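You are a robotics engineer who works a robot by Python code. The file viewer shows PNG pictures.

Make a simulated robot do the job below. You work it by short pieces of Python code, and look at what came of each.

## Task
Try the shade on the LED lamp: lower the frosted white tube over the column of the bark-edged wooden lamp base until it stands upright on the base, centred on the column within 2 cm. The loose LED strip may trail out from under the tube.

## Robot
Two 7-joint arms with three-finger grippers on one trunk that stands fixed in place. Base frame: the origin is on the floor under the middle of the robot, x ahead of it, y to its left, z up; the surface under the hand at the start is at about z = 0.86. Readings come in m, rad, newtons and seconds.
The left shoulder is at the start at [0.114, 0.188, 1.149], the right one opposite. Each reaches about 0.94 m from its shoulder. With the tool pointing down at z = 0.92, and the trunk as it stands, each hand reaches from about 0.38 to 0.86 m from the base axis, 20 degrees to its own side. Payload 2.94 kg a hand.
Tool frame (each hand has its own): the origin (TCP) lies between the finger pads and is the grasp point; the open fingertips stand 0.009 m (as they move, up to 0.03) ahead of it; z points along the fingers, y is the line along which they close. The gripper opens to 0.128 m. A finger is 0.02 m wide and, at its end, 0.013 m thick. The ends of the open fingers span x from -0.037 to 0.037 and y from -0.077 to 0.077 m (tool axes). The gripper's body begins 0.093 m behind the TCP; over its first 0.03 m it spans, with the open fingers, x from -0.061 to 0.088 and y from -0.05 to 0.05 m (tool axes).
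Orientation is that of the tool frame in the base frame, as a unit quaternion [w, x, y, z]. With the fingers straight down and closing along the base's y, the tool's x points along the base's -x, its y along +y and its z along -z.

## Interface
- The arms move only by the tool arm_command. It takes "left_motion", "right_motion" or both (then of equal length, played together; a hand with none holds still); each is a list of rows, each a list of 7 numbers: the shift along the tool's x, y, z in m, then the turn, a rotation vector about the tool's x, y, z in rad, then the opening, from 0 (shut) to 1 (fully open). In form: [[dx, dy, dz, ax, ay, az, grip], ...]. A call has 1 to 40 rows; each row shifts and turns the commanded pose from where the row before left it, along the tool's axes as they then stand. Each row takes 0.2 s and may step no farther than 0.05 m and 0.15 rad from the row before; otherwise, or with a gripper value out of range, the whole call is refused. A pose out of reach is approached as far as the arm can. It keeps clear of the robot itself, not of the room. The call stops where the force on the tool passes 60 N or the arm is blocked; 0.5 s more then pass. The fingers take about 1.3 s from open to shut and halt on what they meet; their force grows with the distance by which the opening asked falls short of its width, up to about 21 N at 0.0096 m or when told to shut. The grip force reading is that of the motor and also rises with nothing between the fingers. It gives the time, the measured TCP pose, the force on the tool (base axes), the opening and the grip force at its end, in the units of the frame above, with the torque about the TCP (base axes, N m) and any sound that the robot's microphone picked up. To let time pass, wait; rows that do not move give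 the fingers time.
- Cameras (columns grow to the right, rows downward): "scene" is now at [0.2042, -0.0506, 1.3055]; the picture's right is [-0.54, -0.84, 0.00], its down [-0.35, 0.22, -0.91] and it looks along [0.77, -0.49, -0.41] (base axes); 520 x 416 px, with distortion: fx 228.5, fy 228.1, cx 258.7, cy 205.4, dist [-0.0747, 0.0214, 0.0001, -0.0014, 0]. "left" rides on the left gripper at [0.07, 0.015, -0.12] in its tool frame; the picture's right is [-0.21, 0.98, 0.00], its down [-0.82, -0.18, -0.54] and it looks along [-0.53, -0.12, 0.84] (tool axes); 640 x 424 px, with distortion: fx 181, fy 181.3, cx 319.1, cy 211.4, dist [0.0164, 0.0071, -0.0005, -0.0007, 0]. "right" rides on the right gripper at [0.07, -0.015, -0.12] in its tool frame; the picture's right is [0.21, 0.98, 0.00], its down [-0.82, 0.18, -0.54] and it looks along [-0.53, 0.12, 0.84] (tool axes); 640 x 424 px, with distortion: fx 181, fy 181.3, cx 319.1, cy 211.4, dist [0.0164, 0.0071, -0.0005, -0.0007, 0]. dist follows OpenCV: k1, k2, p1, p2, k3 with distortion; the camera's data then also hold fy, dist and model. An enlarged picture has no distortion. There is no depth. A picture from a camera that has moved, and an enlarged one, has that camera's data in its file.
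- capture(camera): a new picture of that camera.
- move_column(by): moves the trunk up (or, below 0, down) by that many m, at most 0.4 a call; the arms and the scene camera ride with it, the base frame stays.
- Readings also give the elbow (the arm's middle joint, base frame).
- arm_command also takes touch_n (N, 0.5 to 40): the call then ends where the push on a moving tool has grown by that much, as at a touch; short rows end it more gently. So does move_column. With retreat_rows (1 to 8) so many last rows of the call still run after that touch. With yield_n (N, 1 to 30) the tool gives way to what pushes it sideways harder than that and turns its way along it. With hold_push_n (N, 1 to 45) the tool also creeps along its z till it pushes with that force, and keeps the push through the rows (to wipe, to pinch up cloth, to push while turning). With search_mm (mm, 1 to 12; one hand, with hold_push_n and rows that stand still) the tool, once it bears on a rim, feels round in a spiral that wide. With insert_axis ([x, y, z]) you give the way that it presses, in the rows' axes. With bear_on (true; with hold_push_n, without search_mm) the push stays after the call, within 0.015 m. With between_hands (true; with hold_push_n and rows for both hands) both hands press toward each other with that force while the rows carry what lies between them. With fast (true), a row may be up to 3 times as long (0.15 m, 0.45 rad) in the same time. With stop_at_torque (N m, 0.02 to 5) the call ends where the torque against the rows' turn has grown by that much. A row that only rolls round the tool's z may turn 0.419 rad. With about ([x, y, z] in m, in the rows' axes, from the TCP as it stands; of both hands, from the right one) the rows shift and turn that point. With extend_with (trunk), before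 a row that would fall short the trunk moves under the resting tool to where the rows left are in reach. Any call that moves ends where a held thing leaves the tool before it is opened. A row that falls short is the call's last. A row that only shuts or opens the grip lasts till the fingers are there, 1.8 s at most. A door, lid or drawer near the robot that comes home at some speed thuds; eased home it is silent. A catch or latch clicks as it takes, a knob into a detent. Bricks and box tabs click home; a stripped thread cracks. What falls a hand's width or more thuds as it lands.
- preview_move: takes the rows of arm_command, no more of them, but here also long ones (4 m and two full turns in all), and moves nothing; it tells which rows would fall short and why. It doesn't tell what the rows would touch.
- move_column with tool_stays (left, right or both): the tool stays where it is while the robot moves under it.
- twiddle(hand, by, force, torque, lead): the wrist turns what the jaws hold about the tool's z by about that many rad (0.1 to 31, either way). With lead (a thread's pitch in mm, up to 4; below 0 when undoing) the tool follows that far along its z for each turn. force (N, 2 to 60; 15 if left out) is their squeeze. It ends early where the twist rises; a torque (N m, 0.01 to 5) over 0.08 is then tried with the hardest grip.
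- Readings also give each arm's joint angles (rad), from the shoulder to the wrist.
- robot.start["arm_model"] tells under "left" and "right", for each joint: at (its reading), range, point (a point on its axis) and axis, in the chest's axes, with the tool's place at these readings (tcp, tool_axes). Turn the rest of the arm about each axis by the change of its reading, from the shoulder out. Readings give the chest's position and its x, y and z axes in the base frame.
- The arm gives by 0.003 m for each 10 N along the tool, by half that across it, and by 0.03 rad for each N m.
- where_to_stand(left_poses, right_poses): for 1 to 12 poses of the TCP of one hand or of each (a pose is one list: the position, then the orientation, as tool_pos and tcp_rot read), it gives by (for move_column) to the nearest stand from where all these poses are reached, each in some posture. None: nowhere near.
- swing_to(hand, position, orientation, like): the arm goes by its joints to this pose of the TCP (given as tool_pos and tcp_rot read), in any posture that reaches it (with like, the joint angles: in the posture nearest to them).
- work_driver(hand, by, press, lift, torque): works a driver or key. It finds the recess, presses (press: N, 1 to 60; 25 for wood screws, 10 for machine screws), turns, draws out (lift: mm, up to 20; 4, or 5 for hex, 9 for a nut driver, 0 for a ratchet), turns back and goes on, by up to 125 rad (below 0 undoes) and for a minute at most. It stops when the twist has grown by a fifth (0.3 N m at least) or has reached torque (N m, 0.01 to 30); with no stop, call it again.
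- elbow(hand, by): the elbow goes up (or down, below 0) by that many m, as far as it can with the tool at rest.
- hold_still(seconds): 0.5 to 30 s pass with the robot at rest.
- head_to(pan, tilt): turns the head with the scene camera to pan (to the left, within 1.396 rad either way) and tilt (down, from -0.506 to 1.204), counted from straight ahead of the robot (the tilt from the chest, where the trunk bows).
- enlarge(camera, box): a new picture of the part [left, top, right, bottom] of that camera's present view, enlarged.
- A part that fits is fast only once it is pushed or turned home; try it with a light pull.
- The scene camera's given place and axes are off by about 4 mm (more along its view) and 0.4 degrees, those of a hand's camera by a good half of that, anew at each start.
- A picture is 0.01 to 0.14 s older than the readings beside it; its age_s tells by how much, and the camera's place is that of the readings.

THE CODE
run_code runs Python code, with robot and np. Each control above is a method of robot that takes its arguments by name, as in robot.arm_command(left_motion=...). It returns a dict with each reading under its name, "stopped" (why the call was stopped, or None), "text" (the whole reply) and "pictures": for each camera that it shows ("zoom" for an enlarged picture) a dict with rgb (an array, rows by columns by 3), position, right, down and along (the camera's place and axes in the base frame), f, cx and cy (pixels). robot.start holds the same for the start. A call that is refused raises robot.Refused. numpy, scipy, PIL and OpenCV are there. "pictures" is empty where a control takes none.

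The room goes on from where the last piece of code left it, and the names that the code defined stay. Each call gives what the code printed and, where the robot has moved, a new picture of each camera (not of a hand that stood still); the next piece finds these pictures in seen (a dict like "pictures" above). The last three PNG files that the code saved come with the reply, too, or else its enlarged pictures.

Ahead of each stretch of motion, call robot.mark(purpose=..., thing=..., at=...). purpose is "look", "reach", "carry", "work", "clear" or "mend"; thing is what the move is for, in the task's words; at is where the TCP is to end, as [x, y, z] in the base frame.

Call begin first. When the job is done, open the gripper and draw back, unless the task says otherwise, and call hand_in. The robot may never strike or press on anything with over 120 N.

Request:
begin()

```text
The code runs in /workdir/runs/start0.
clock: 0.0
left_tool_pos: [0.4879, -0.0183, 1.1969]
left_tcp_rot: [-0.001, 0.0, 1.0, 0.0]
left_ft_force: [-0.7, -1.4, -0.9]
left_moment: [0.0, 0.03, -0.03]
left_width: 0.1282
left_finger_force: 0.0
left_joint angles: [2.386, 0.859, -0.958, 1.684, -1.15, 2.011, -1.625]
left_elbow: [0.4447, 0.2785, 1.2815]
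right_tool_pos: [0.4231, -0.4492, 1.155]
right_tcp_rot: [0.0, -0.001, 1.0, -0.001]
right_ft_force: [0.1, 0.4, -0.3]
right_moment: [-0.02, -0.01, 0.0]
right_width: 0.128
right_finger_force: 0.1
right_joint angles: [1.117, 2.398, -0.466, 1.794, 2.29, -1.597, 0.141]
right_elbow: [0.0881, -0.471, 1.3626]
trunk travel left (down, up): [-0.343, 0.204]
chest position: [0.0666, -0.0002, 1.1364]
chest axes: [[0.8446, 0.0, -0.5355], [0.0, 1.0, 0.0], [0.5355, 0.0, 0.8446]]
head pan, tilt: [-0.572, 0.428]
at 0 s; pictures: scene, right, left
```

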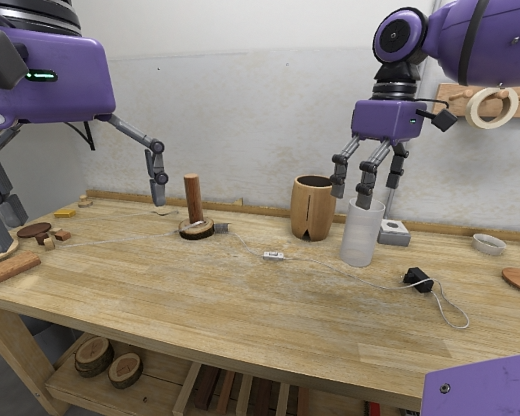

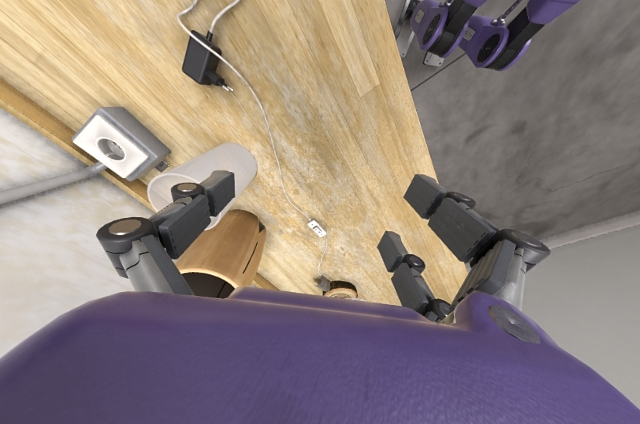

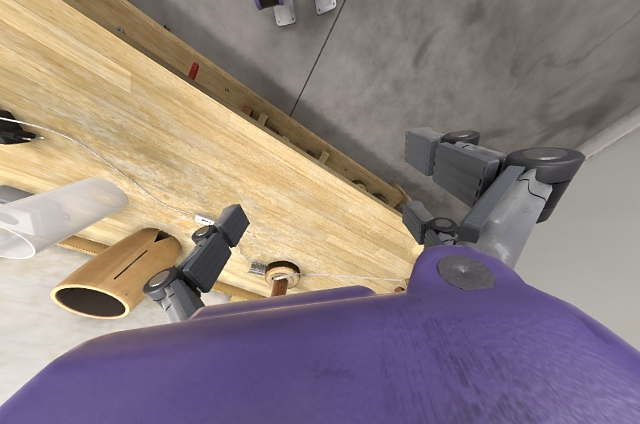

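```python
print(robot.start.keys())
for k,v in robot.start['pictures'].items():
    print(k,{a:(b if a!='rgb' else b.shape) for a,b in v.items()})
print(robot.start['arm_model'])
z1=robot.enlarge(camera='scene',box=[160,165,250,250])
z2=robot.enlarge(camera='scene',box=[315,180,415,280])
z3=robot.enlarge(camera='left',box=[240,240,330,310])
for z in (z1,z2,z3):
    print(z['text'],{a:(b if a!='rgb' else b.shape) for a,b in z['pictures']['zoom'].items()})
```

```text
dict_keys(['stopped', 'text', 'clock', 'left_tool_pos', 'left_tcp_rot', 'left_ft_force', 'left_moment', 'left_width', 'left_finger_force', 'left_joint angles', 'left_elbow', 'right_tool_pos', 'right_tcp_rot', 'right_ft_force', 'right_moment', 'right_width', 'right_finger_force', 'right_joint angles', 'right_elbow', 'trunk travel left (down, up)', 'chest position', 'chest axes', 'head pan, tilt', 'pictures', 'arm_model'])
scene {'position': array([ 0.2042, -0.0506,  1.3055]), 'right': array([-0.5416, -0.8406,  0.    ]), 'down': array([-0.3482,  0.2243, -0.9102]), 'along': array([ 0.7651, -0.493 , -0.4142]), 'f': 228.5, 'cx': 258.7, 'cy': 205.4, 'fy': 228.1, 'dist': array([-0.0747,  0.0214,  0.0001, -0.0014,  0.    ]), 'model': 'radial', 'age_s': 0.031, 'rgb': (416, 520, 3)}
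right {'position': array([ 0.3528, -0.464 ,  1.2748]), 'right': array([-2.156e-01,  9.765e-01, -1.000e-04]), 'down': array([0.8212, 0.1813, 0.5409]), 'along': array([ 0.5283,  0.1165, -0.841 ]), 'f': 181.0, 'cx': 319.1, 'cy': 211.4, 'fy': 181.3, 'dist': array([ 0.0164,  0.0071, -0.0005, -0.0007,  0.    ]), 'model': 'radial', 'age_s': 0.03, 'rgb': (424, 640, 3)}
left {'position': array([ 0.4186, -0.0034,  1.3154]), 'right': array([ 2.145e-01,  9.767e-01, -4.000e-04]), 'down': array([ 0.822 , -0.1804,  0.5401]), 'along': array([ 0.5274, -0.1163, -0.8416]), 'f': 181.0, 'cx': 319.1, 'cy': 211.4, 'fy': 181.3, 'dist': array([ 0.0164,  0.0071, -0.0005, -0.0007,  0.    ]), 'model': 'radial', 'age_s': 0.048, 'rgb': (424, 640, 3)}
{'left': {'at': [2.38639, 0.85888, -0.95836, 1.68459, -1.14965, 2.00992, -1.62473], 'range': [[-1.15192, 2.96706], [-0.40143, 2.56563], [-2.56563, 2.56563], [0.03491, 2.51327], [-2.86234, 2.86234], [-2.00713, 2.00713], [-3.00197, 3.00197]], 'point': [[0.02, 0.1256, 0.0], [0.0348, 0.1876, 0.0356], [0.0982, 0.2229, 0.1171], [0.2425, 0.2782, 0.3221], [0.2401, 0.188, 0.3884], [0.1975, -0.0185, 0.4765], [0.227, -0.0185, 0.43]], 'axis': [[0.0, -0.9553, -0.2955], [-0.7282, -0.2026, 0.6548], [-0.5811, -0.3241, -0.7465], [0.8047, -0.3654, -0.4678], [0.1864, 0.9038, -0.3853], [0.8434, 0.054, 0.5346], [-0.5354, 0.0001, 0.8446]], 'slides': [False, False, False, False, False, False, False], 'tcp': [0.3249, -0.0185, 0.2754], 'tool_axes': [[-0.8446, -0.0002, -0.5354], [-0.0001, 1.0, -0.0002], [0.5354, -0.0001, -0.8446]]}, 'right': {'at': [1.11719, 2.39896, -0.46548, 1.79402, 2.2897, -1.59663, 0.14067], 'range': [[-1.15192, 2.96706], [-0.40143, 2.56563], [-2.56563, 2.56563], [0.03491, 2.51327], [-2.86234, 2.86234], [-2.00713, 2.00713], [-3.00197, 3.00197]], 'point': [[0.02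, -0.1256, 0.0], [0.0394, -0.195, 0.0116], [-0.0101, -0.278, 0.0625], [-0.1023, -0.4725, 0.2023], [-0.0226, -0.4809, 0.2805], [0.1652, -0.4488, 0.4066], [0.1946, -0.4489, 0.3602]], 'axis': [[0.0, -0.9553, 0.2955], [-0.4383, -0.2656, -0.8587], [-0.4529, -0.7599, 0.4662], [-0.4971, 0.6494, 0.5755], [0.822, 0.1401, 0.5519], [0.1183, -0.9901, 0.0751], [0.5355, -0.0001, -0.8445]], 'slides': [False, False, False, False, False, False, False], 'tcp': [0.2926, -0.4489, 0.2056], 'tool_axes': [[-0.8445, 0.0001, -0.5355], [0.0002, 1.0, 0.0], [0.5355, -0.0001, -0.8445]]}}
4.83 times; it has an f, cx and cy of its own {'position': array([ 0.2042, -0.0506,  1.3055]), 'right': array([-0.5416, -0.8406,  0.    ]), 'down': array([-0.3482,  0.2243, -0.9102]), 'along': array([ 0.7651, -0.4929, -0.4142]), 'f': 1103.4, 'cx': 522.6, 'cy': 198.1, 'age_s': 0.034, 'rgb': (417, 520, 3)}
4.00 times; it has an f, cx and cy of its own {'position': array([ 0.2042, -0.0506,  1.3055]), 'right': array([-0.5416, -0.8406,  0.    ]), 'down': array([-0.3482,  0.2243, -0.9102]), 'along': array([ 0.7651, -0.4929, -0.4142]), 'f': 914.6, 'cx': -179.9, 'cy': 105.4, 'age_s': 0.051, 'rgb': (417, 520, 3)}
6.07 times; it has an f, cx and cy of its own {'position': array([ 0.4186, -0.0035,  1.3154]), 'right': array([ 2.145e-01,  9.767e-01, -4.000e-04]), 'down': array([ 0.8221, -0.1804,  0.5401]), 'along': array([ 0.5274, -0.1163, -0.8416]), 'f': 1099.4, 'cx': 525.8, 'cy': -172.9, 'age_s': 0.05, 'rgb': (422, 640, 3)}
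at 3 s; pictures: 002_zoom.png, 003_zoom.png, 004_zoom.png
```

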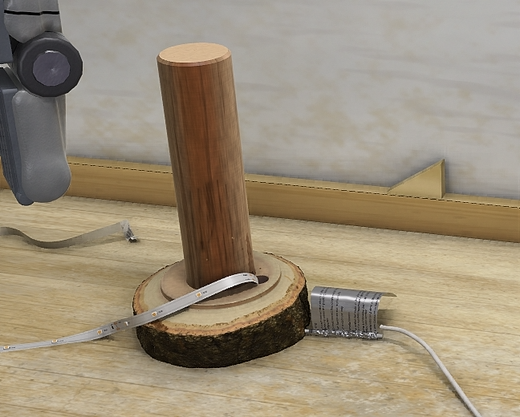

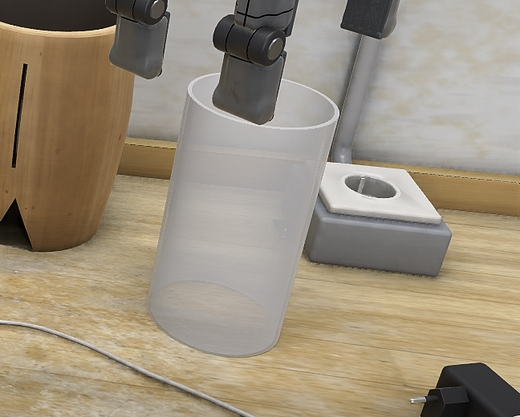

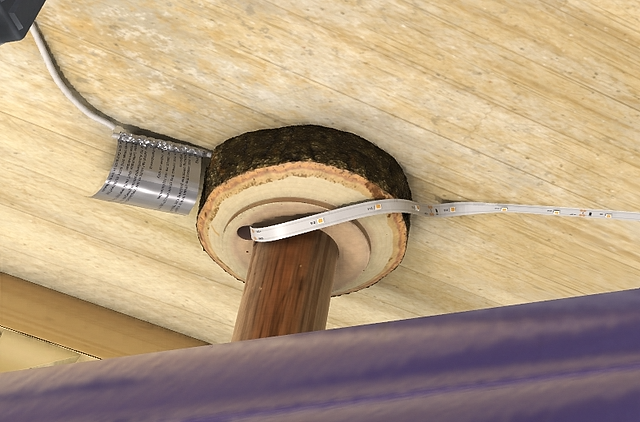

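```python
import cv2
from PIL import Image
from scipy.spatial.transform import Rotation as R
from scipy.optimize import least_squares
def ray(p,u,v):
    if 'dist' in p:
        K=np.array([[p['f'],0,p['cx']],[0,p.get('fy',p['f']),p['cy']],[0,0,1]])
        x,y=cv2.undistortPoints(np.array([[[u,v]]],float),K,np.array(p['dist'],float))[0,0]
    else:
        x,y=(u-p['cx'])/p['f'],(v-p['cy'])/p['f']
    d=np.array(p['along'])+x*np.array(p['right'])+y*np.array(p['down'])
    return np.array(p['position']),d/np.linalg.norm(d)
def onz(p,u,v,z):
    o,d=ray(p,u,v); return o+d*(z-o[2])/d[2]
def proj(p,P):
    P=np.atleast_2d(P)-p['position']
    c=np.stack([P@p['right'],P@p['down'],P@p['along']],1)
    if 'dist' in p:
        K=np.array([[p['f'],0,p['cx']],[0,p.get('fy',p['f']),p['cy']],[0,0,1]])
        return cv2.projectPoints(c,np.zeros(3),np.zeros(3),K,np.array(p['dist'],float))[0][:,0]
    return np.stack([p['cx']+p['f']*c[:,0]/c[:,2],p['cy']+p['f']*c[:,1]/c[:,2]],1)
def tri(rs):
    A=np.zeros((3,3));b=np.zeros(3)
    for o,d in rs:
        M=np.eye(3)-np.outer(d,d);A+=M;b+=M@o
    P=np.linalg.solve(A,b)
    return P,[np.linalg.norm(np.cross(P-o,d)) for o,d in rs]
Zb=z1['pictures']['zoom'];Zt=z2['pictures']['zoom'];Lb=z3['pictures']['zoom']
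Rt=robot.enlarge(camera='right',box=[135,130,275,230])['pictures']['zoom']
Lt=robot.enlarge(camera='left',box=[0,165,140,265])['pictures']['zoom']
Rb=robot.enlarge(camera='right',box=[290,205,390,305])['pictures']['zoom']
print(tri([ray(Zb,263,279),ray(Lb,243,232)]))
```

```text
(array([ 0.89614495, -0.27194302,  0.92058236]), [np.float64(0.0015114148525425923), np.float64(0.0015114148525428898)])
at 7 s; pictures: 005_zoom.png, 006_zoom.png, 007_zoom.png
```

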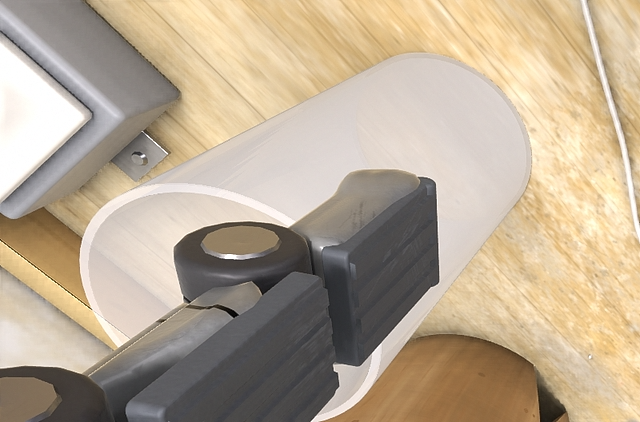

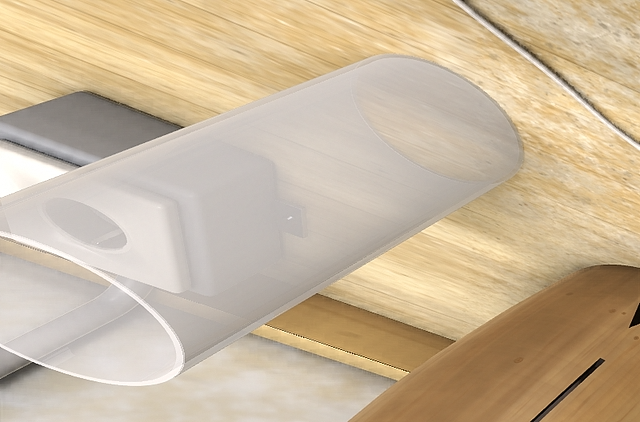

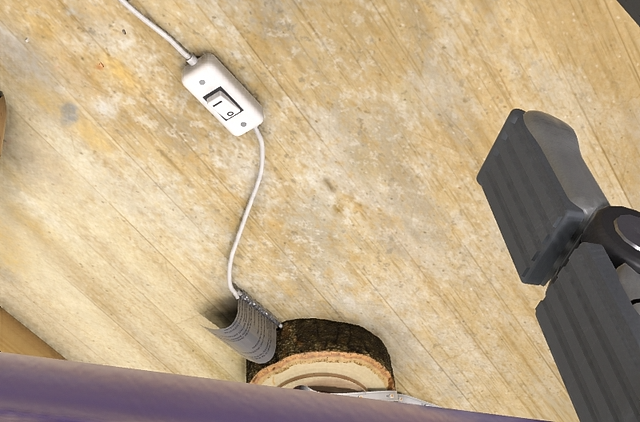

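```python
top=[(Zt,[(187,93),(340,115),(200,108),(300,130),(325,126),(200,77),(290,81),(320,93)]),
(Rt,[(80,260),(88,225),(110,200),(150,184),(200,184),(250,197),(290,218),(87,300),(105,332),(381,358),(370,390),(340,415)]),
(Lt,[(0,231),(50,245),(100,269),(150,305),(178,340),(185,362),(170,381),(135,386),(80,380),(30,366)])]
bot=[(Zt,[(148,305),(160,327),(190,347),(230,357),(262,353),(277,342)]),
(Rt,[(400,54),(430,53),(470,66),(505,95),(527,135),(531,165),(522,192)]),
(Lt,[(380,56),(420,59),(470,81),(505,112),(523,150),(515,174)])]
def cres(x,obs):
    r=[]
    for p,pts in obs:
        for u,v in pts:
            P=onz(p,u,v,x[2]); r.append(np.hypot(*(P[:2]-x[:2]))-x[3])
    return np.array(r)
def cfit(obs,x0):
    s=least_squares(cres,x0,args=(obs,)); return s.x,np.std(s.fun)
print(cfit(top,[.55,-.65,1.03,.045]));print(cfit(bot,[.55,-.65,.87,.045]))
Zb2=robot.enlarge(camera='scene',box=[160,170,240,240])['pictures']['zoom']
Lb2=robot.enlarge(camera='left',box=[235,235,335,305])['pictures']['zoom']
Image.fromarray(Zb2['rgb']).resize((1040,834),Image.LANCZOS).save('a.png')
Image.fromarray(Lb['rgb']).resize((1280,844),Image.LANCZOS).save('b.png')
print(Zb2['rgb'].shape)
```

```text
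(array([ 0.52665519, -0.623443  ,  1.04464246,  0.04876841]), np.float64(0.0016023329629837647))
(array([ 0.52662219, -0.62308867,  0.85890564,  0.04712229]), np.float64(0.0009161544825940233))
(417, 520, 3)
at 10 s; pictures: a.png, b.png
```

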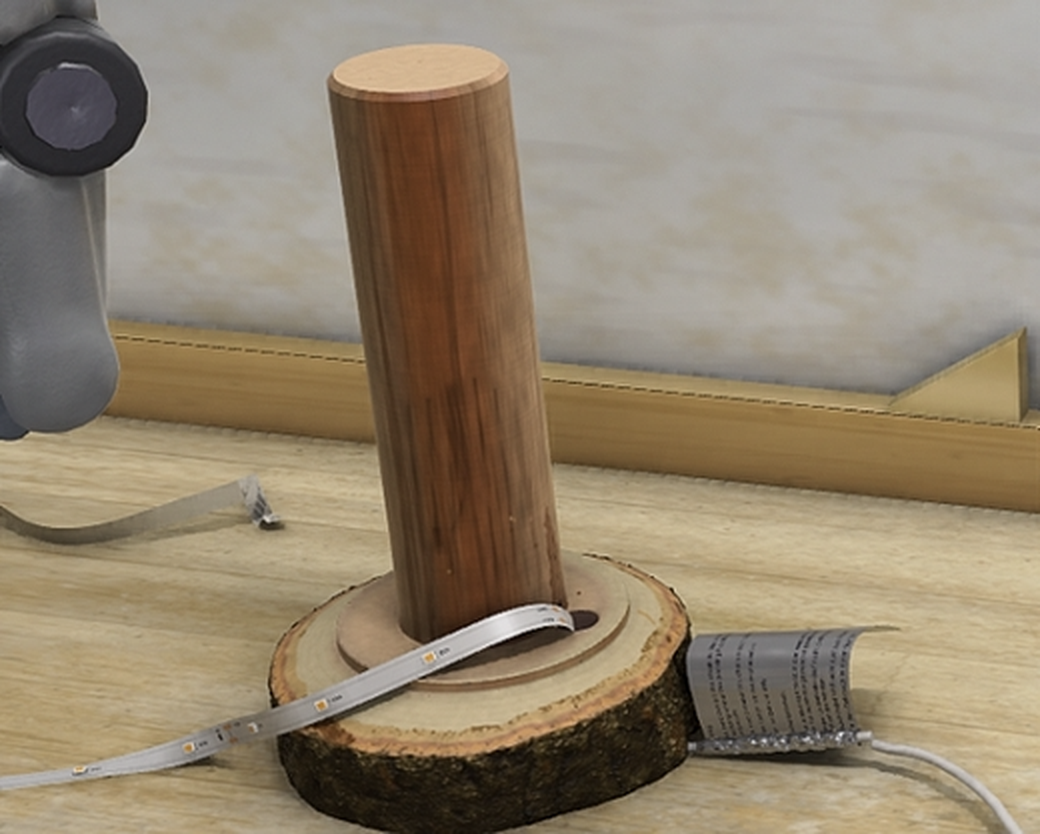

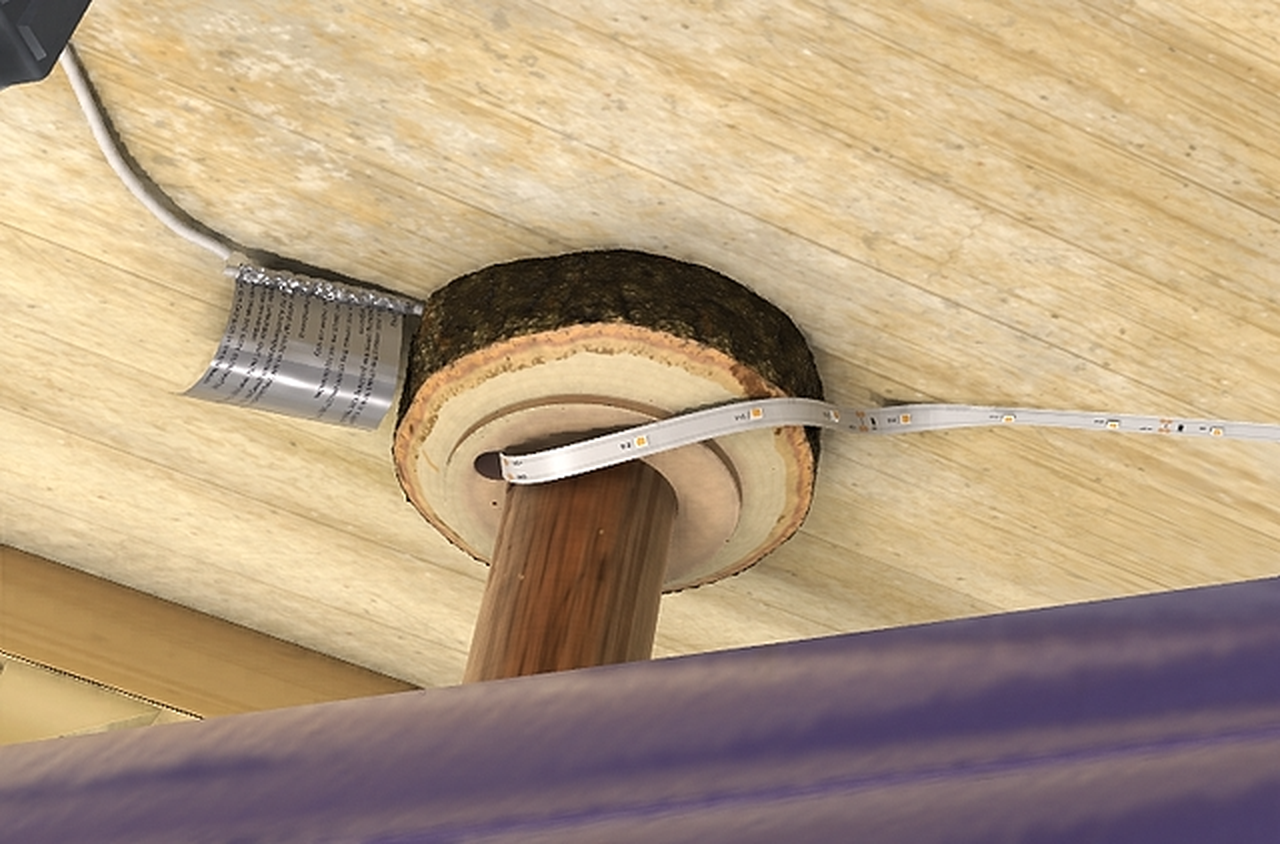

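```python
h=lambda L:[((u+.5)/2-.5,(v+.5)/2-.5) for u,v in L]
bb=[(Lb,h([(430,295),(470,272),(540,256),(620,249),(700,264),(770,303),(812,350)])),(Rb,[(285,322),(320,318),(360,326),(385,345)]),(Zb,[(138,340),(160,360),(200,367),(250,360),(290,346),(305,335)])]
bt=[(Lb,h([(393,450),(410,395),(450,360),(520,335),(600,322),(680,336),(760,375),(815,440),(810,510),(760,560),(700,585),(430,520),(470,555)])),(Zb2,h([(270,680),(290,630),(340,592),(600,556),(660,580),(690,625),(660,680),(580,720),(480,750),(400,757),(320,740)])),(Rb,[(250,381),(270,363),(300,353),(340,351),(370,362),(388,381)])]
co=[(Lb,h([(447,452),(480,422),(530,405),(580,402),(640,412),(720,460),(740,510),(725,550),(680,580)])),(Zb2,h([(337,635),(350,600),(385,577),(590,572),(622,590),(629,615),(600,648),(550,670),(490,680),(430,682),(355,660)])),(Rb,[(283,384),(300,377),(325,375),(350,381),(363,389)])]
for o in (bb,bt,co): print(cfit(o,[.93,-.25,.89,.06]))
print(tri([ray(Zb2,346,373),ray(Lb,212,155),ray(Rb,281,326)]))
print(tri([ray(Zb2,434,369),ray(Lb,115,131),ray(Rb,240,294)]))
ct=[(Zb2,h([(333,75),(350,57),(390,46),(440,43),(485,50),(503,65),(480,82),(430,91),(380,92),(345,86)]))]
for z in (1.03,1.05,1.06,1.07,1.08):
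    s=least_squares(lambda x:cres(np.array([x[0],x[1],z,x[2]]),ct),[.93,-.25,.02]);print(z,s.x)
for z in (.885,.89,.895,.9,.91):
  for o in co:
    s=least_squares(lambda x:cres(np.array([x[0],x[1],z,x[2]]),[o]),[.93,-.25,.04]);print(z,s.x)
S=robot.start['pictures']['scene']
print('wall', [onz(S,u,v,.86) for u,v in [(90,197),(250,214),(430,232),(510,241)]])
print('edge', [onz(S,u,v,.86) for u,v in [(0,298),(200,345),(420,397)]])
print('vase', [onz(S,u,v,.86) for u,v in [(295,235),(310,241),(327,237)]])
```

```text
(array([ 0.93640233, -0.25732491,  0.87346978,  0.06952451]), np.float64(0.0032644672106550954))
(array([ 0.9377325 , -0.25403241,  0.89642844,  0.06334596]), np.float64(0.004102975017687318))
(array([ 0.93474971, -0.25595472,  0.90894319,  0.04438084]), np.float64(0.0036782907515451545))
(array([ 0.89157217, -0.30136806,  0.86731123]), [np.float64(0.002963455495552995), np.float64(0.003179515337790196), np.float64(0.0009770130389400323)])
(array([ 0.85402841, -0.34505294,  0.87326772]), [np.float64(0.00483583744467615), np.float64(0.0033091453644614227), np.float64(0.0020342492516010435)])
1.03 [ 1.11659029 -0.30590205  0.02955777]
1.05 [ 1.05035506 -0.28736833  0.02741201]
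1.06 [ 1.01723745 -0.27810147  0.02633913]
1.07 [ 0.98411983 -0.2688346   0.02526626]
1.08 [ 0.95100222 -0.25956774  0.02419338]
0.885 [ 0.96116382 -0.26960377  0.0467478 ]
0.885 [ 0.98324447 -0.26678594  0.0458218 ]
0.885 [ 0.9691452  -0.25035321  0.04504403]
0.89 [ 0.9548608  -0.26651241  0.04620473]
0.89 [ 0.97398115 -0.26421536  0.04527695]
0.89 [ 0.96124057 -0.25309368  0.04446625]
0.895 [ 0.94855778 -0.26342106  0.04566165]
0.895 [ 0.96471785 -0.26164478  0.0447321 ]
0.895 [ 0.95333594 -0.25583414  0.04388847]
0.9 [ 0.94225476 -0.26032971  0.04511858]
0.9 [ 0.95545453 -0.25907419  0.04418725]
0.9 [ 0.94543131 -0.25857461  0.04331068]
0.91 [ 0.92964872 -0.254147    0.04403243]
0.91 [ 0.9369279  -0.25393303  0.04309756]
0.91 [ 0.92962203 -0.26405555  0.04215511]
wall [array([1.60369535, 0.11415338, 0.86      ]), array([ 0.97158921, -0.50009004,  0.86      ]), array([ 0.458126  , -1.00425199,  0.86      ]), array([ 0.25765802, -1.18942896,  0.86      ])]
edge [array([0.90275214, 0.28912589, 0.86      ]), array([ 0.51465298, -0.10906755,  0.86      ]), array([ 0.21972893, -0.38625153,  0.86      ])]
vase [array([ 0.73386562, -0.55056061,  0.86      ]), array([ 0.6744043 , -0.56856953,  0.86      ]), array([ 0.65926048, -0.63917194,  0.86      ])]
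at 10 s; pictures: none, as the robot has not moved
```

```python
from scipy.spatial.transform import Slerp
def q2R(q): return R.from_quat([q[1],q[2],q[3],q[0]])
def R2q(r):
    q=r.as_quat(); return [float(q[3]),float(q[0]),float(q[1]),float(q[2])]
def side(yaw,up=1,pitch=0):
    a=np.radians(yaw);p=np.radians(pitch)
    z=np.array([np.cos(a)*np.cos(p),np.sin(a)*np.cos(p),-np.sin(p)])
    x=up*np.array([np.cos(a)*np.sin(p),np.sin(a)*np.sin(p),np.cos(p)])
    return R.from_matrix(np.stack([x,np.cross(z,x),z],1))
def torows(p0,r0,poses,g):
    rows=[];p=np.array(p0,float);r=r0
    for i,(P,Q) in enumerate(poses):
        rows.append([*map(float,r.inv().apply(np.array(P)-p)),*map(float,(r.inv()*Q).as_rotvec()),float(g if np.isscalar(g) else g[i])]);p=np.array(P,float);r=Q
    return rows
st=robot.start
M=st['arm_model']['right'];CP=np.array(st['chest position']);CA=np.array(st['chest axes']).T
def fk(q):
    Rm=np.eye(3);t=np.zeros(3);pts=[]
    for i in range(7):
        a=np.array(M['axis'][i]);a=a/np.linalg.norm(a);p=np.array(M['point'][i])
        pts.append(CP+CA@(Rm@p+t))
        Ri=R.from_rotvec(a*(q[i]-M['at'][i])).as_matrix()
        t=Rm@(p-Ri@p)+t;Rm=Rm@Ri
    return CP+CA@(Rm@np.array(M['tcp'])+t),CA@Rm@np.array(M['tool_axes']),np.array(pts)
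q0=np.array(st['right_joint angles'])
np.set_printoptions(precision=4,suppress=True)
print(fk(q0))
T=np.array([.5266,-.6233]);C=np.array([.95,-.26])
p0=np.array(st['right_tool_pos']);r0=q2R(st['right_tcp_rot'])
for up in (1,-1):
  for yaw in (-45,-30):
    Q=side(yaw,up);d=Q.apply([0,0,1])
    G=np.array([*T,.98])
    poses=[(G-.11*d+[0,0,.04],Q),(G,Q),(G+[0,0,.26],Q),(np.array([*C,1.24]),side(12,up)),(np.array([*C,1.015]),side(12,up))]
    print(up,yaw,robot.preview_move(right_motion=torows(p0,r0,poses,1))['text'])
```

```text
(array([ 0.4238, -0.449 ,  1.1529]), array([[-0.4254,  0.0003, -0.905 ],
       [-0.0007,  1.    ,  0.0007],
       [ 0.905 ,  0.0009, -0.4254]]), array([[ 0.0835, -0.1258,  1.1257],
       [ 0.1061, -0.1952,  1.1251],
       [ 0.0916, -0.2783,  1.1945],
       [ 0.0887, -0.4729,  1.3618],
       [ 0.198 , -0.4813,  1.3851],
       [ 0.4241, -0.4492,  1.3909],
       [ 0.424 , -0.4492,  1.3359]]))
1 -45 right hand would fall short: row 1, 4, 5 (row 1: joint 2, 4 at its end (1 is at the shoulder); short by 0.023 m and 0.384 rad; another posture of the arm reaches the last pose; with extend_with the robot looks for a place from which the rows are in reach)
1 -30 right hand would fall short: row 1, 2, 4 (row 1: joint 2, 4 at its end (1 is at the shoulder); short by 0.066 m and 1.03 rad; another posture of the arm reaches the last pose; with extend_with the robot looks for a place from which the rows are in reach)
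-1 -45 right hand would fall short: row 1, 2, 3, 4 (row 1: the arm would meet the robot's body; short by 0.107 m and 1.082 rad; another posture of the arm reaches the last pose; with extend_with the robot looks for a place from which the rows are in reach)
-1 -30 right hand would fall short: row 1, 2, 3, 4 (row 1: the arm would meet the robot's body; short by 0.126 m and 1.152 rad; another posture of the arm reaches the last pose; with extend_with the robot looks for a place from which the rows are in reach)
at 13 s; pictures: scene
```

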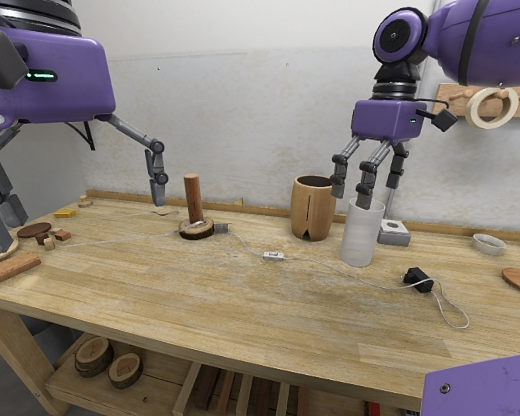

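```python
AX=[np.array(a)/np.linalg.norm(a) for a in M['axis']];PT=[np.array(p) for p in M['point']]
def rod(a,t):
    K=np.array([[0,-a[2],a[1]],[a[2],0,-a[0]],[-a[1],a[0],0]]);return np.eye(3)+np.sin(t)*K+(1-np.cos(t))*K@K
def fk(q,jac=False):
    Rm=np.eye(3);t=np.zeros(3);pts=[];ax=[]
    for i in range(7):
        pts.append(CP+CA@(Rm@PT[i]+t));ax.append(CA@Rm@AX[i])
        Ri=rod(AX[i],q[i]-M['at'][i])
        t=Rm@(PT[i]-Ri@PT[i])+t;Rm=Rm@Ri
    P=CP+CA@(Rm@np.array(M['tcp'])+t);Q=CA@Rm@np.array(M['tool_axes']).T;pts=np.array(pts);ax=np.array(ax)
    if jac: return P,Q,pts,np.vstack([np.cross(ax,P-pts).T,ax.T])
    return P,Q,pts
lo,hi=np.array(M['range']).T
def ik(P,Q,q,it=60):
    q=q.copy();Qm=Q.as_matrix()
    for k in range(it):
        p,r,pts,J=fk(q,True)
        e=np.r_[P-p,R.from_matrix(Qm@r.T).as_rotvec()*.3];J[3:]*=.3
        if np.linalg.norm(e)<2e-4:break
        dq=J.T@np.linalg.solve(J@J.T+1e-4*np.eye(6),e);dq*=min(1,.4/np.abs(dq).max())
        q=np.clip(q+dq,lo,hi)
    return q,np.linalg.norm(e),pts
print(fk(q0)[1])
rng=np.random.default_rng(0)
def sols(P,Q,n=60):
    out=[]
    for k in range(n):
        q,e,pts=ik(P,Q,rng.uniform(lo,hi) if k else q0,40)
        if e<1e-3: out.append((np.linalg.norm(q-q0),q,pts[3]))
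    return sorted(out,key=lambda s:s[0])
for up in (1,-1):
  for yaw in (-60,-45,-20,0):
    print(up,yaw)
    for s in sols(np.array([*T,.985]),side(yaw,up))[:4]: print('   ',round(s[0],2),s[1].round(2),s[2].round(2))
```

```text
[[-1.      0.0004 -0.0012]
 [ 0.0003  1.      0.001 ]
 [ 0.0012  0.001  -1.    ]]
1 -60
    2.44 [-0.34  2.57 -0.18  2.04  0.41 -1.5  -0.19] [ 0.32 -0.41  1.31]
    2.47 [-0.32  2.49 -0.14  2.04  0.36 -1.53 -0.27] [ 0.3  -0.43  1.3 ]
    2.67 [ 1.    1.89 -1.07  2.11 -0.02 -1.66 -0.87] [ 0.18 -0.54  1.2 ]
    2.75 [ 1.26  1.9  -1.34  2.11 -0.03 -1.66 -0.86] [ 0.19 -0.54  1.21]
1 -45
    2.7 [-0.21  2.44 -0.37  2.09 -0.02 -1.47 -0.16] [ 0.28 -0.45  1.31]
    2.73 [-0.06  2.28 -0.39  2.1  -0.09 -1.46 -0.34] [ 0.24 -0.48  1.3 ]
    2.73 [-0.03  2.26 -0.4   2.11 -0.1  -1.46 -0.36] [ 0.23 -0.49  1.3 ]
    2.74 [ 0.15  2.16 -0.5   2.12 -0.15 -1.44 -0.49] [ 0.2  -0.51  1.28]
1 -20
    3.22 [-0.41  2.57 -0.61  1.98 -0.52 -1.56  0.31] [ 0.31 -0.42  1.3 ]
    3.22 [-0.18  2.4  -0.65  1.99 -0.64 -1.44  0.13] [ 0.26 -0.46  1.31]
    3.27 [-0.16  0.99  0.66  1.99  2.86  0.35  1.42] [-0.03 -0.51  0.98]
    3.27 [ 0.59  2.17 -1.13  2.02 -0.81 -1.2  -0.15] [ 0.16 -0.52  1.29]
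1 0
    3.01 [-0.2   1.04  0.73  1.76  2.86 -0.22  1.49] [-0.03 -0.52  1.  ]
    3.01 [-0.2   1.04  0.73  1.76  2.86 -0.22  1.49] [-0.03 -0.52  1.  ]
    3.01 [-0.2   1.04  0.73  1.76  2.86 -0.22  1.49] [-0.03 -0.52  1.  ]
    3.01 [-0.2   1.04  0.73  1.76  2.86 -0.22  1.49] [-0.03 -0.52  1.  ]
-1 -60
    3.23 [ 0.54  1.87 -0.59  2.09 -0.02 -1.65  2.24] [ 0.18 -0.55  1.2 ]
    3.24 [ 0.87  1.89 -0.93  2.1  -0.02 -1.66  2.27] [ 0.18 -0.54  1.2 ]
    3.27 [ 1.03  1.89 -1.11  2.11 -0.02 -1.66  2.27] [ 0.18 -0.54  1.2 ]
    3.36 [ 1.32  1.9  -1.41  2.12 -0.03 -1.66  2.28] [ 0.19 -0.54  1.21]
-1 -45
    3.42 [ 1.4   2.02 -1.63  2.15  2.85  1.4  -0.72] [ 0.15 -0.54  1.24]
    3.55 [ 0.65  2.05 -0.91  2.14 -0.22 -1.42  2.51] [ 0.17 -0.53  1.25]
    3.6 [ 0.19  0.81  0.53  2.12 -0.37 -0.96  1.12] [ 0.04 -0.47  0.88]
    3.6 [ 0.62  0.29  0.88  2.14 -0.08 -0.78  0.18] [ 0.14 -0.3   0.77]
-1 -20
    2.94 [ 0.75  2.16 -1.26  2.03  2.31  1.17 -0.18] [ 0.15 -0.52  1.28]
    2.94 [ 0.74  2.16 -1.25  2.03  2.31  1.17 -0.18] [ 0.15 -0.52  1.29]
    2.98 [ 1.22  2.15 -1.65  2.03  2.26  1.08 -0.27] [ 0.12 -0.53  1.27]
    3.02 [ 0.34  2.21 -0.94  2.02  2.37  1.26 -0.09] [ 0.18 -0.5   1.3 ]
-1 0
    2.81 [ 0.07  0.8   0.87  1.77  1.88 -0.48 -0.89] [-0.   -0.48  0.9 ]
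    2.88 [ 0.43  0.57  1.11  1.79  1.5  -0.93 -0.81] [ 0.09 -0.41  0.82]
    2.9 [ 0.47  0.55  1.15  1.79  1.46 -0.99 -0.82] [ 0.1  -0.4   0.82]
    2.91 [-0.08  0.93  0.78  1.77  2.27 -0.3  -1.15] [-0.03 -0.5   0.96]
at 13 s; pictures: none, as the robot has not moved
```

```python
SL=st['pictures']['left'];SR=st['pictures']['right']
vt=[(S,[(295,181),(300,176.5),(315,175.5),(328,178),(303,186),(318,188.5),(330,187)]),(SL,[(51,292),(60,284),(85,285),(110,293),(128,307),(122,317),(100,319),(70,311)])]
print('vase top',cfit(vt,[.73,-.62,1.1,.07]))
def seg(pa,ra,pb,rb,n,ctrl=None,ease=True):
    s=np.arange(1,n+1)/n
    if ease: s=(1-np.cos(np.pi*s))/2
    sl=Slerp([0,1],R.concatenate([ra,rb]));pa=np.array(pa);pb=np.array(pb)
    c=(pa+pb)/2 if ctrl is None else np.array(ctrl)
    return [((1-t)**2*pa+2*t*(1-t)*c+t*t*pb,sl(min(t,1))) for t in s]
def track(poses,q,show=3):
    for i,(P,Q) in enumerate(poses):
        q,e,pts=ik(P,Q,q)
        if show and (i%show==show-1 or i==len(poses)-1): print(i,P.round(3),Q.apply([0,0,1]).round(2),q.round(2),round(e,3),'elb',pts[3].round(2),'wr',pts[5].round(2))
    return q
for yaw in (-50,-60):
    Q=side(yaw);d=Q.apply([0,0,1]);G=np.array([*T,.985])
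    pre=np.array([*T,1.13])-.035*d
    Qp=side(yaw,1,10)
    A=seg(p0,r0,pre,Qp,26)
    q=track(A,q0)
    B=seg(pre,Qp,G,Q,5)
    q=track(B,q)
    rest=seg(G,Q,G+[0,0,.15],Q,1)+seg(G+[0,0,.15],Q,[*C,1.24],side(5),6,ctrl=[.62,-.4,1.27],ease=False)+[(np.array([*C,1.02]),side(5))]
    track(rest,q,1)
    print(yaw,robot.preview_move(right_motion=torows(p0,r0,A+B+rest,1))['text'])
```

```text
vase top (array([  5.3483, -47.5455,   1.3104,  47.7846]), np.float64(0.0009499933859307017))
2 [ 0.426 -0.454  1.154] [-0.02 -0.05 -1.  ] [ 1.08  2.39 -0.42  1.79  2.24 -1.63  0.1 ] 0.0 elb [ 0.1  -0.47  1.36] wr [ 0.43 -0.44  1.39]
5 [ 0.433 -0.468  1.152] [-0.07 -0.2  -0.98] [ 0.96  2.37 -0.29  1.79  2.11 -1.68 -0.02] 0.0 elb [ 0.12 -0.47  1.36] wr [ 0.45 -0.42  1.38]
8 [ 0.445 -0.489  1.148] [-0.08 -0.43 -0.9 ] [ 0.82  2.38 -0.18  1.84  1.92 -1.69 -0.21] 0.0 elb [ 0.13 -0.46  1.37] wr [ 0.46 -0.39  1.36]
11 [ 0.459 -0.514  1.144] [-0.01 -0.66 -0.75] [ 0.74  2.41 -0.17  1.96  1.66 -1.63 -0.42] 0.0 elb [ 0.14 -0.45  1.38] wr [ 0.46 -0.36  1.32]
14 [ 0.473 -0.54   1.14 ] [ 0.15 -0.82 -0.55] [ 0.76  2.45 -0.29  2.12  1.35 -1.51 -0.59] 0.0 elb [ 0.14 -0.45  1.39] wr [ 0.44 -0.35  1.27]
17 [ 0.487 -0.565  1.135] [ 0.35 -0.86 -0.37] [ 0.8   2.5  -0.49  2.25  0.99 -1.34 -0.7 ] 0.0 elb [ 0.12 -0.44  1.4 ] wr [ 0.4  -0.36  1.22]
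20 [ 0.497 -0.583  1.132] [ 0.52 -0.82 -0.24] [ 0.82  2.55 -0.68  2.31  0.63 -1.18 -0.74] 0.0 elb [ 0.11 -0.43  1.4 ] wr [ 0.37 -0.39  1.19]
23 [ 0.503 -0.594  1.13 ] [ 0.61 -0.77 -0.18] [ 0.82  2.56 -0.8   2.32  0.4  -1.1  -0.73] 0.0 elb [ 0.11 -0.43  1.4 ] wr [ 0.36 -0.41  1.17]
25 [ 0.504 -0.596  1.13 ] [ 0.63 -0.75 -0.17] [ 0.83  2.56 -0.82  2.32  0.35 -1.08 -0.73] 0.0 elb [ 0.11 -0.43  1.4 ] wr [ 0.35 -0.42  1.17]
2 [ 0.519 -0.614  1.035] [ 0.64 -0.76 -0.06] [ 0.67  2.21 -0.82  2.23  0.03 -1.39 -0.68] 0.0 elb [ 0.16 -0.51  1.31] wr [ 0.37 -0.43  1.05]
4 [ 0.527 -0.623  0.985] [ 0.64 -0.77 -0.  ] [ 0.61  2.01 -0.81  2.13 -0.13 -1.49 -0.71] 0.0 elb [ 0.17 -0.53  1.24] wr [ 0.37 -0.44  0.98]
0 [ 0.527 -0.623  1.135] [ 0.64 -0.77 -0.  ] [ 0.7   2.45 -0.79  2.22  0.15 -1.24 -0.64] 0.0 elb [ 0.14 -0.45  1.38] wr [ 0.37 -0.44  1.13]
1 [ 0.564 -0.551  1.175] [ 0.76 -0.65  0.  ] [ 0.74  2.51 -0.65  2.27  0.19 -1.16 -0.71] 0.0 elb [ 0.13 -0.44  1.4 ] wr [ 0.38 -0.4   1.18]
2 [ 0.615 -0.484  1.207] [ 0.85 -0.52 -0.  ] [ 0.7   2.49 -0.44  2.23  0.24 -1.07 -0.81] 0.0 elb [ 0.14 -0.44  1.39] wr [ 0.41 -0.36  1.21]
3 [ 0.679 -0.421  1.229] [ 0.92 -0.38 -0.  ] [ 0.51  2.43 -0.13  2.1   0.27 -0.97 -0.91] 0.0 elb [ 0.18 -0.44  1.38] wr [ 0.46 -0.33  1.23]
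4 [ 0.756 -0.363  1.242] [ 0.97 -0.23  0.  ] [ 0.18  2.45  0.22  1.87  0.24 -0.81 -0.92] 0.0 elb [ 0.24 -0.42  1.37] wr [ 0.52 -0.31  1.24]
5 [ 0.847 -0.309  1.245] [ 1.   -0.07 -0.  ] [-0.17  2.57  0.51  1.53  0.12 -0.57 -0.82] 0.0 elb [ 0.3  -0.39  1.35] wr [ 0.61 -0.29  1.25]
6 [ 0.95 -0.26  1.24] [1.   0.09 0.  ] [-0.71  2.57  1.16  0.98  0.1  -0.25 -1.12] 0.102 elb [ 0.36 -0.39  1.26] wr [ 0.69 -0.35  1.25]
7 [ 0.95 -0.26  1.02] [1.   0.09 0.  ] [-1.15  2.57  1.39  1.   -0.61 -0.48 -0.59] 0.16 elb [ 0.37 -0.41  1.16] wr [ 0.69 -0.38  1.06]
-50 right hand would fall short: row 38, 39 (row 38: joint 2 at its end (1 is at the shoulder); short by 0.036 m and 0.052 rad; another posture of the arm reaches the last pose; with extend_with the robot looks for a place from which the rows are in reach)
2 [ 0.426 -0.454  1.154] [-0.03 -0.05 -1.  ] [ 1.07  2.39 -0.41  1.78  2.25 -1.63  0.1 ] 0.0 elb [ 0.1  -0.47  1.36] wr [ 0.43 -0.44  1.39]
5 [ 0.434 -0.467  1.152] [-0.08 -0.19 -0.98] [ 0.93  2.36 -0.27  1.77  2.13 -1.69 -0.01] 0.0 elb [ 0.12 -0.47  1.36] wr [ 0.45 -0.42  1.38]
8 [ 0.446 -0.488  1.148] [-0.12 -0.4  -0.91] [ 0.75  2.37 -0.13  1.79  1.95 -1.72 -0.2 ] 0.0 elb [ 0.14 -0.46  1.37] wr [ 0.47 -0.39  1.36]
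11 [ 0.461 -0.512  1.144] [-0.09 -0.64 -0.76] [ 0.63  2.42 -0.09  1.88  1.72 -1.67 -0.41] 0.0 elb [ 0.16 -0.45  1.38] wr [ 0.48 -0.36  1.33]
14 [ 0.476 -0.538  1.14 ] [ 0.04 -0.82 -0.57] [ 0.6   2.46 -0.15  2.02  1.44 -1.58 -0.58] 0.0 elb [ 0.16 -0.44  1.39] wr [ 0.47 -0.34  1.27]
17 [ 0.491 -0.562  1.135] [ 0.22 -0.9  -0.38] [ 0.61  2.49 -0.3   2.15  1.13 -1.46 -0.69] 0.0 elb [ 0.16 -0.43  1.4 ] wr [ 0.44 -0.35  1.23]
20 [ 0.501 -0.58   1.132] [ 0.38 -0.89 -0.25] [ 0.63  2.53 -0.46  2.23  0.83 -1.34 -0.74] 0.0 elb [ 0.15 -0.43  1.4 ] wr [ 0.41 -0.37  1.19]
23 [ 0.508 -0.591  1.13 ] [ 0.47 -0.86 -0.19] [ 0.63  2.54 -0.56  2.26  0.64 -1.26 -0.76] 0.0 elb [ 0.15 -0.42  1.4 ] wr [ 0.4  -0.39  1.17]
25 [ 0.509 -0.593  1.13 ] [ 0.49 -0.85 -0.17] [ 0.63  2.55 -0.58  2.26  0.6  -1.25 -0.76] 0.0 elb [ 0.15 -0.42  1.4 ] wr [ 0.39 -0.39  1.17]
2 [ 0.521 -0.613  1.035] [ 0.5  -0.86 -0.06] [ 0.29  2.21 -0.39  2.17  0.27 -1.54 -0.69] 0.0 elb [ 0.2 -0.5  1.3] wr [ 0.4  -0.41  1.05]
4 [ 0.527 -0.623  0.985] [ 0.5  -0.87 -0.  ] [ 0.15  1.74 -0.1   2.07 -0.1  -1.64 -1.05] 0.0 elb [ 0.15 -0.56  1.16] wr [ 0.41 -0.42  0.98]
0 [ 0.527 -0.623  1.135] [ 0.5  -0.87 -0.  ] [-0.11  1.57  0.68  2.14  0.02 -1.59 -1.57] 0.0 elb [ 0.1  -0.56  1.14] wr [ 0.41 -0.42  1.13]
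1 [ 0.564 -0.551  1.175] [ 0.65 -0.76  0.  ] [-0.05  1.67  0.72  2.21  0.13 -1.54 -1.6 ] 0.0 elb [ 0.13 -0.56  1.16] wr [ 0.41 -0.37  1.18]
2 [ 0.615 -0.484  1.207] [ 0.78 -0.62  0.  ] [ 0.01  1.83  0.69  2.18  0.24 -1.43 -1.55] 0.0 elb [ 0.16 -0.55  1.21] wr [ 0.43 -0.34  1.21]
3 [ 0.679 -0.421  1.229] [ 0.89 -0.46 -0.  ] [ 0.02  2.04  0.64  2.07  0.32 -1.22 -1.41] 0.0 elb [ 0.2  -0.51  1.27] wr [ 0.47 -0.31  1.23]
4 [ 0.756 -0.363  1.242] [ 0.96 -0.29 -0.  ] [-0.07  2.28  0.63  1.85  0.32 -0.94 -1.23] 0.0 elb [ 0.25 -0.46  1.32] wr [ 0.53 -0.29  1.24]
5 [ 0.847 -0.309  1.245] [ 0.99 -0.1  -0.  ] [-0.28  2.5   0.7   1.52  0.21 -0.63 -1.04] 0.0 elb [ 0.31 -0.41  1.33] wr [ 0.61 -0.28  1.25]
6 [ 0.95 -0.26  1.24] [1.   0.09 0.  ] [-0.73  2.57  1.21  0.98  0.14 -0.25 -1.2 ] 0.098 elb [ 0.36 -0.39  1.25] wr [ 0.69 -0.35  1.25]
7 [ 0.95 -0.26  1.02] [1.   0.09 0.  ] [-1.15  2.57  1.39  1.   -0.61 -0.48 -0.59] 0.16 elb [ 0.37 -0.41  1.16] wr [ 0.69 -0.38  1.06]
-60 right hand would fall short: row 38, 39 (row 38: joint 2 at its end (1 is at the shoulder); short by 0.038 m and 0.07 rad; another posture of the arm reaches the last pose; with extend_with the robot looks for a place from which the rows are in reach)
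at 16 s; pictures: scene
```

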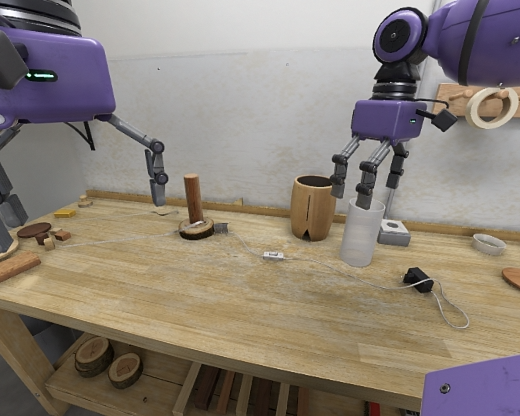

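```python
for z in (1.24,1.02):
  for yaw in (-10,5,20,35):
    print(z,yaw)
    ss=sols(np.array([*C,z]),side(yaw),40)
    ss=sorted(ss,key=lambda s:-s[2][2])
    for s in ss[::max(1,len(ss)//6)]: print('   ',round(s[0],2),s[1].round(2),s[2].round(2))
print('vase',tri([ray(S,314,182),ray(SL,89,301)]), tri([ray(S,308,231),ray(SL,153,243)]))
```

```text
1.24 -10
    4.88 [ 2.74  0.23  2.57  1.22 -0.02 -0.45  0.76] [ 0.42 -0.08  1.32]
    4.86 [ 2.45 -0.01  1.92  1.23 -0.27 -0.52  1.67] [ 0.44 -0.03  1.22]
    3.48 [ 2.04  1.1  -1.17  1.23  0.22 -0.79 -1.81] [ 0.42 -0.38  1.18]
    4.3 [ 2.28 -0.04  1.6   1.23  2.81  0.57 -1.12] [ 0.45 -0.03  1.16]
    4.73 [ 1.93  0.07  0.95  1.22 -0.32 -0.7   2.66] [ 0.46 -0.09  1.06]
    4.27 [ 1.68  0.61 -0.02  1.21 -0.07 -0.84 -2.69] [ 0.45 -0.28  1.03]
    4.6 [ 1.7   0.43  0.24  1.21 -0.16 -0.82 -2.95] [ 0.46 -0.22  1.02]
1.24 5
    5.03 [ 2.72  0.35  2.57  1.19 -0.42 -0.72  1.04] [ 0.43 -0.13  1.33]
    5.9 [ 2.13  1.22 -1.38  1.21 -2.79  0.4   1.37] [ 0.4  -0.41  1.21]
    3.53 [ 1.99  1.18 -1.12  1.2   0.44 -0.44 -2.02] [ 0.41 -0.41  1.18]
    5.72 [ 1.95  1.17 -1.04  1.2  -2.69  0.45  1.05] [ 0.41 -0.41  1.17]
    4.36 [ 2.01  0.11  1.17  1.21  0.02 -0.92  2.21] [ 0.47 -0.1   1.09]
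    5.79 [ 1.65  0.76 -0.08  1.19 -2.68  0.7   0.18] [ 0.44 -0.33  1.04]
    6.06 [ 1.68  0.5   0.32  1.19 -2.8   0.81 -0.19] [ 0.46 -0.25  1.02]
1.24 20
    4.95 [ 2.65  1.06 -2.57  1.04 -1.41 -0.41  0.71] [ 0.4  -0.35  1.32]
    4.15 [ 2.47  1.19 -2.11  1.05  1.42  0.21 -2.44] [ 0.39 -0.39  1.28]
    5.96 [ 2.24  1.24 -1.63  1.05 -2.86 -0.06  1.58] [ 0.4  -0.41  1.23]
    3.27 [ 2.19  1.24 -1.54  1.05  2.86 -0.06  2.09] [ 0.4  -0.41  1.22]
    3.32 [ 2.18  1.24 -1.51  1.05  2.7  -0.07  2.24] [ 0.4  -0.41  1.22]
    3.64 [ 1.99  1.2  -1.13  1.05  1.78 -0.19  2.94] [ 0.4  -0.41  1.18]
    5.09 [ 1.7   0.92 -0.25  1.04 -1.93  0.57 -0.28] [ 0.43 -0.37  1.08]
1.24 35
    5.19 [ 2.49  0.63  2.57  0.69 -0.84 -1.15  1.41] [ 0.46 -0.24  1.27]
    4.18 [ 2.32  1.11 -1.96  0.7   0.59  0.61 -1.65] [ 0.42 -0.37  1.24]
    4.13 [ 2.14  1.13 -1.46  0.7   0.03  0.57 -1.4 ] [ 0.42 -0.38  1.2 ]
    2.94 [ 2.05  1.11 -1.2   0.7   2.86 -0.58  1.88] [ 0.42 -0.38  1.19]
    2.9 [ 1.92  1.04 -0.74  0.69  2.33 -0.65  2.08] [ 0.43 -0.38  1.15]
    4.62 [ 1.87  0.99 -0.54  0.69 -1.02  0.7  -1.  ] [ 0.43 -0.37  1.14]
    3.22 [ 1.83  0.76  0.2   0.69  1.36 -0.96  2.2 ] [ 0.46 -0.32  1.1 ]
1.02 -10
    3.86 [ 2.37  0.81 -2.57  1.19  0.03 -0.86 -0.45] [ 0.46 -0.28  1.23]
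    4.55 [ 2.36  0.11  2.52  1.19  0.39 -0.68  0.63] [ 0.46 -0.07  1.18]
    3.39 [ 1.67  0.98 -1.11  1.2   2.86  0.77  1.73] [ 0.42 -0.38  1.06]
    4.4 [ 1.7  -0.08  1.16  1.2   0.16 -0.41  2.12] [ 0.42 -0.07  0.97]
    4.08 [ 1.38  0.66 -0.29  1.19 -0.38 -0.61 -2.09] [ 0.4  -0.32  0.95]
    4.69 [ 1.48  0.09  0.66  1.19 -0.14 -0.41  2.89] [ 0.4  -0.14  0.92]
    4.81 [ 1.4   0.25  0.37  1.19 -0.29 -0.45 -2.93] [ 0.4 -0.2  0.9]
1.02 5
    4.71 [ 2.34  0.92 -2.54  1.17  2.67  0.74  3.  ] [ 0.45 -0.32  1.23]
    4.68 [ 2.35  0.25  2.57  1.17 -0.01 -0.93  0.83] [ 0.47 -0.12  1.19]
    3.29 [ 1.7   1.09 -1.22  1.18  2.66  0.43  2.03] [ 0.41 -0.41  1.08]
    3.02 [ 1.54  1.02 -0.89  1.18  2.78  0.37  1.67] [ 0.4  -0.4   1.04]
    6.54 [ 1.75 -0.    1.32  1.18 -2.73  0.77 -1.35] [ 0.43 -0.09  0.99]
    4.36 [ 1.33  0.6  -0.01  1.17  0.35 -0.37 -3.  ] [ 0.39 -0.31  0.93]
    6.04 [ 1.46  0.2   0.68  1.17 -2.62  0.58 -0.79] [ 0.41 -0.18  0.92]
    4.03 [ 1.37  0.35  0.4   1.17  0.51 -0.49  2.67] [ 0.4  -0.23  0.91]
1.02 20
    4.45 [ 2.09  1.09 -2.06  1.02 -1.3  -0.52  0.23] [ 0.43 -0.38  1.17]
    4.07 [ 1.68  1.1  -1.18  1.03  1.28  0.18 -2.9 ] [ 0.4  -0.41  1.08]
    3.84 [ 1.54  1.03 -0.85  1.02  0.32  0.08 -2.16] [ 0.4  -0.41  1.04]
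    5.69 [ 1.54  1.03 -0.84  1.02 -2.86 -0.08  1.02] [ 0.4  -0.41  1.04]
    2.7 [ 1.5   1.01 -0.75  1.02  2.86 -0.08  1.51] [ 0.39 -0.4   1.03]
    4.03 [ 1.48  0.99 -0.69  1.02 -0.61  0.09 -1.34] [ 0.39 -0.4   1.02]
    3.76 [ 1.65  0.2   1.12  1.03  0.66 -0.97  1.83] [ 0.44 -0.17  0.97]
    3.54 [ 1.49  0.33  0.7   1.02  0.92 -0.8   2.05] [ 0.42 -0.23  0.94]
1.02 35
    5.08 [ 2.03  0.98 -2.14  0.66 -1.91 -0.78  0.94] [ 0.44 -0.35  1.14]
    5.14 [ 2.08  0.48  2.33  0.66  2.86  1.26 -1.91] [ 0.48 -0.23  1.11]
    4.14 [ 1.76  1.01 -1.3   0.66  0.37  0.6  -1.94] [ 0.42 -0.38  1.09]
    2.62 [ 1.61  0.94 -0.78  0.66  2.86 -0.6   1.48] [ 0.42 -0.37  1.05]
    6.6 [ 1.79  0.39  1.38  0.66 -2.57  1.21 -1.55] [ 0.46 -0.23  1.03]
    4.83 [ 1.52  0.77 -0.13  0.65 -1.08  0.73 -1.4 ] [ 0.42 -0.34  1.01]
    5.17 [ 1.53  0.67  0.18  0.65 -1.42  0.83 -1.35] [ 0.43 -0.32  1.  ]
vase (array([ 0.6879, -0.5718,  1.0742]), [np.float64(0.00030261292019257997), np.float64(0.0003026129201924116)]) (array([ 0.6745, -0.5546,  0.9089]), [np.float64(0.0032963364797575596), np.float64(0.0032963364797576914)])
at 16 s; pictures: none, as the robot has not moved
```

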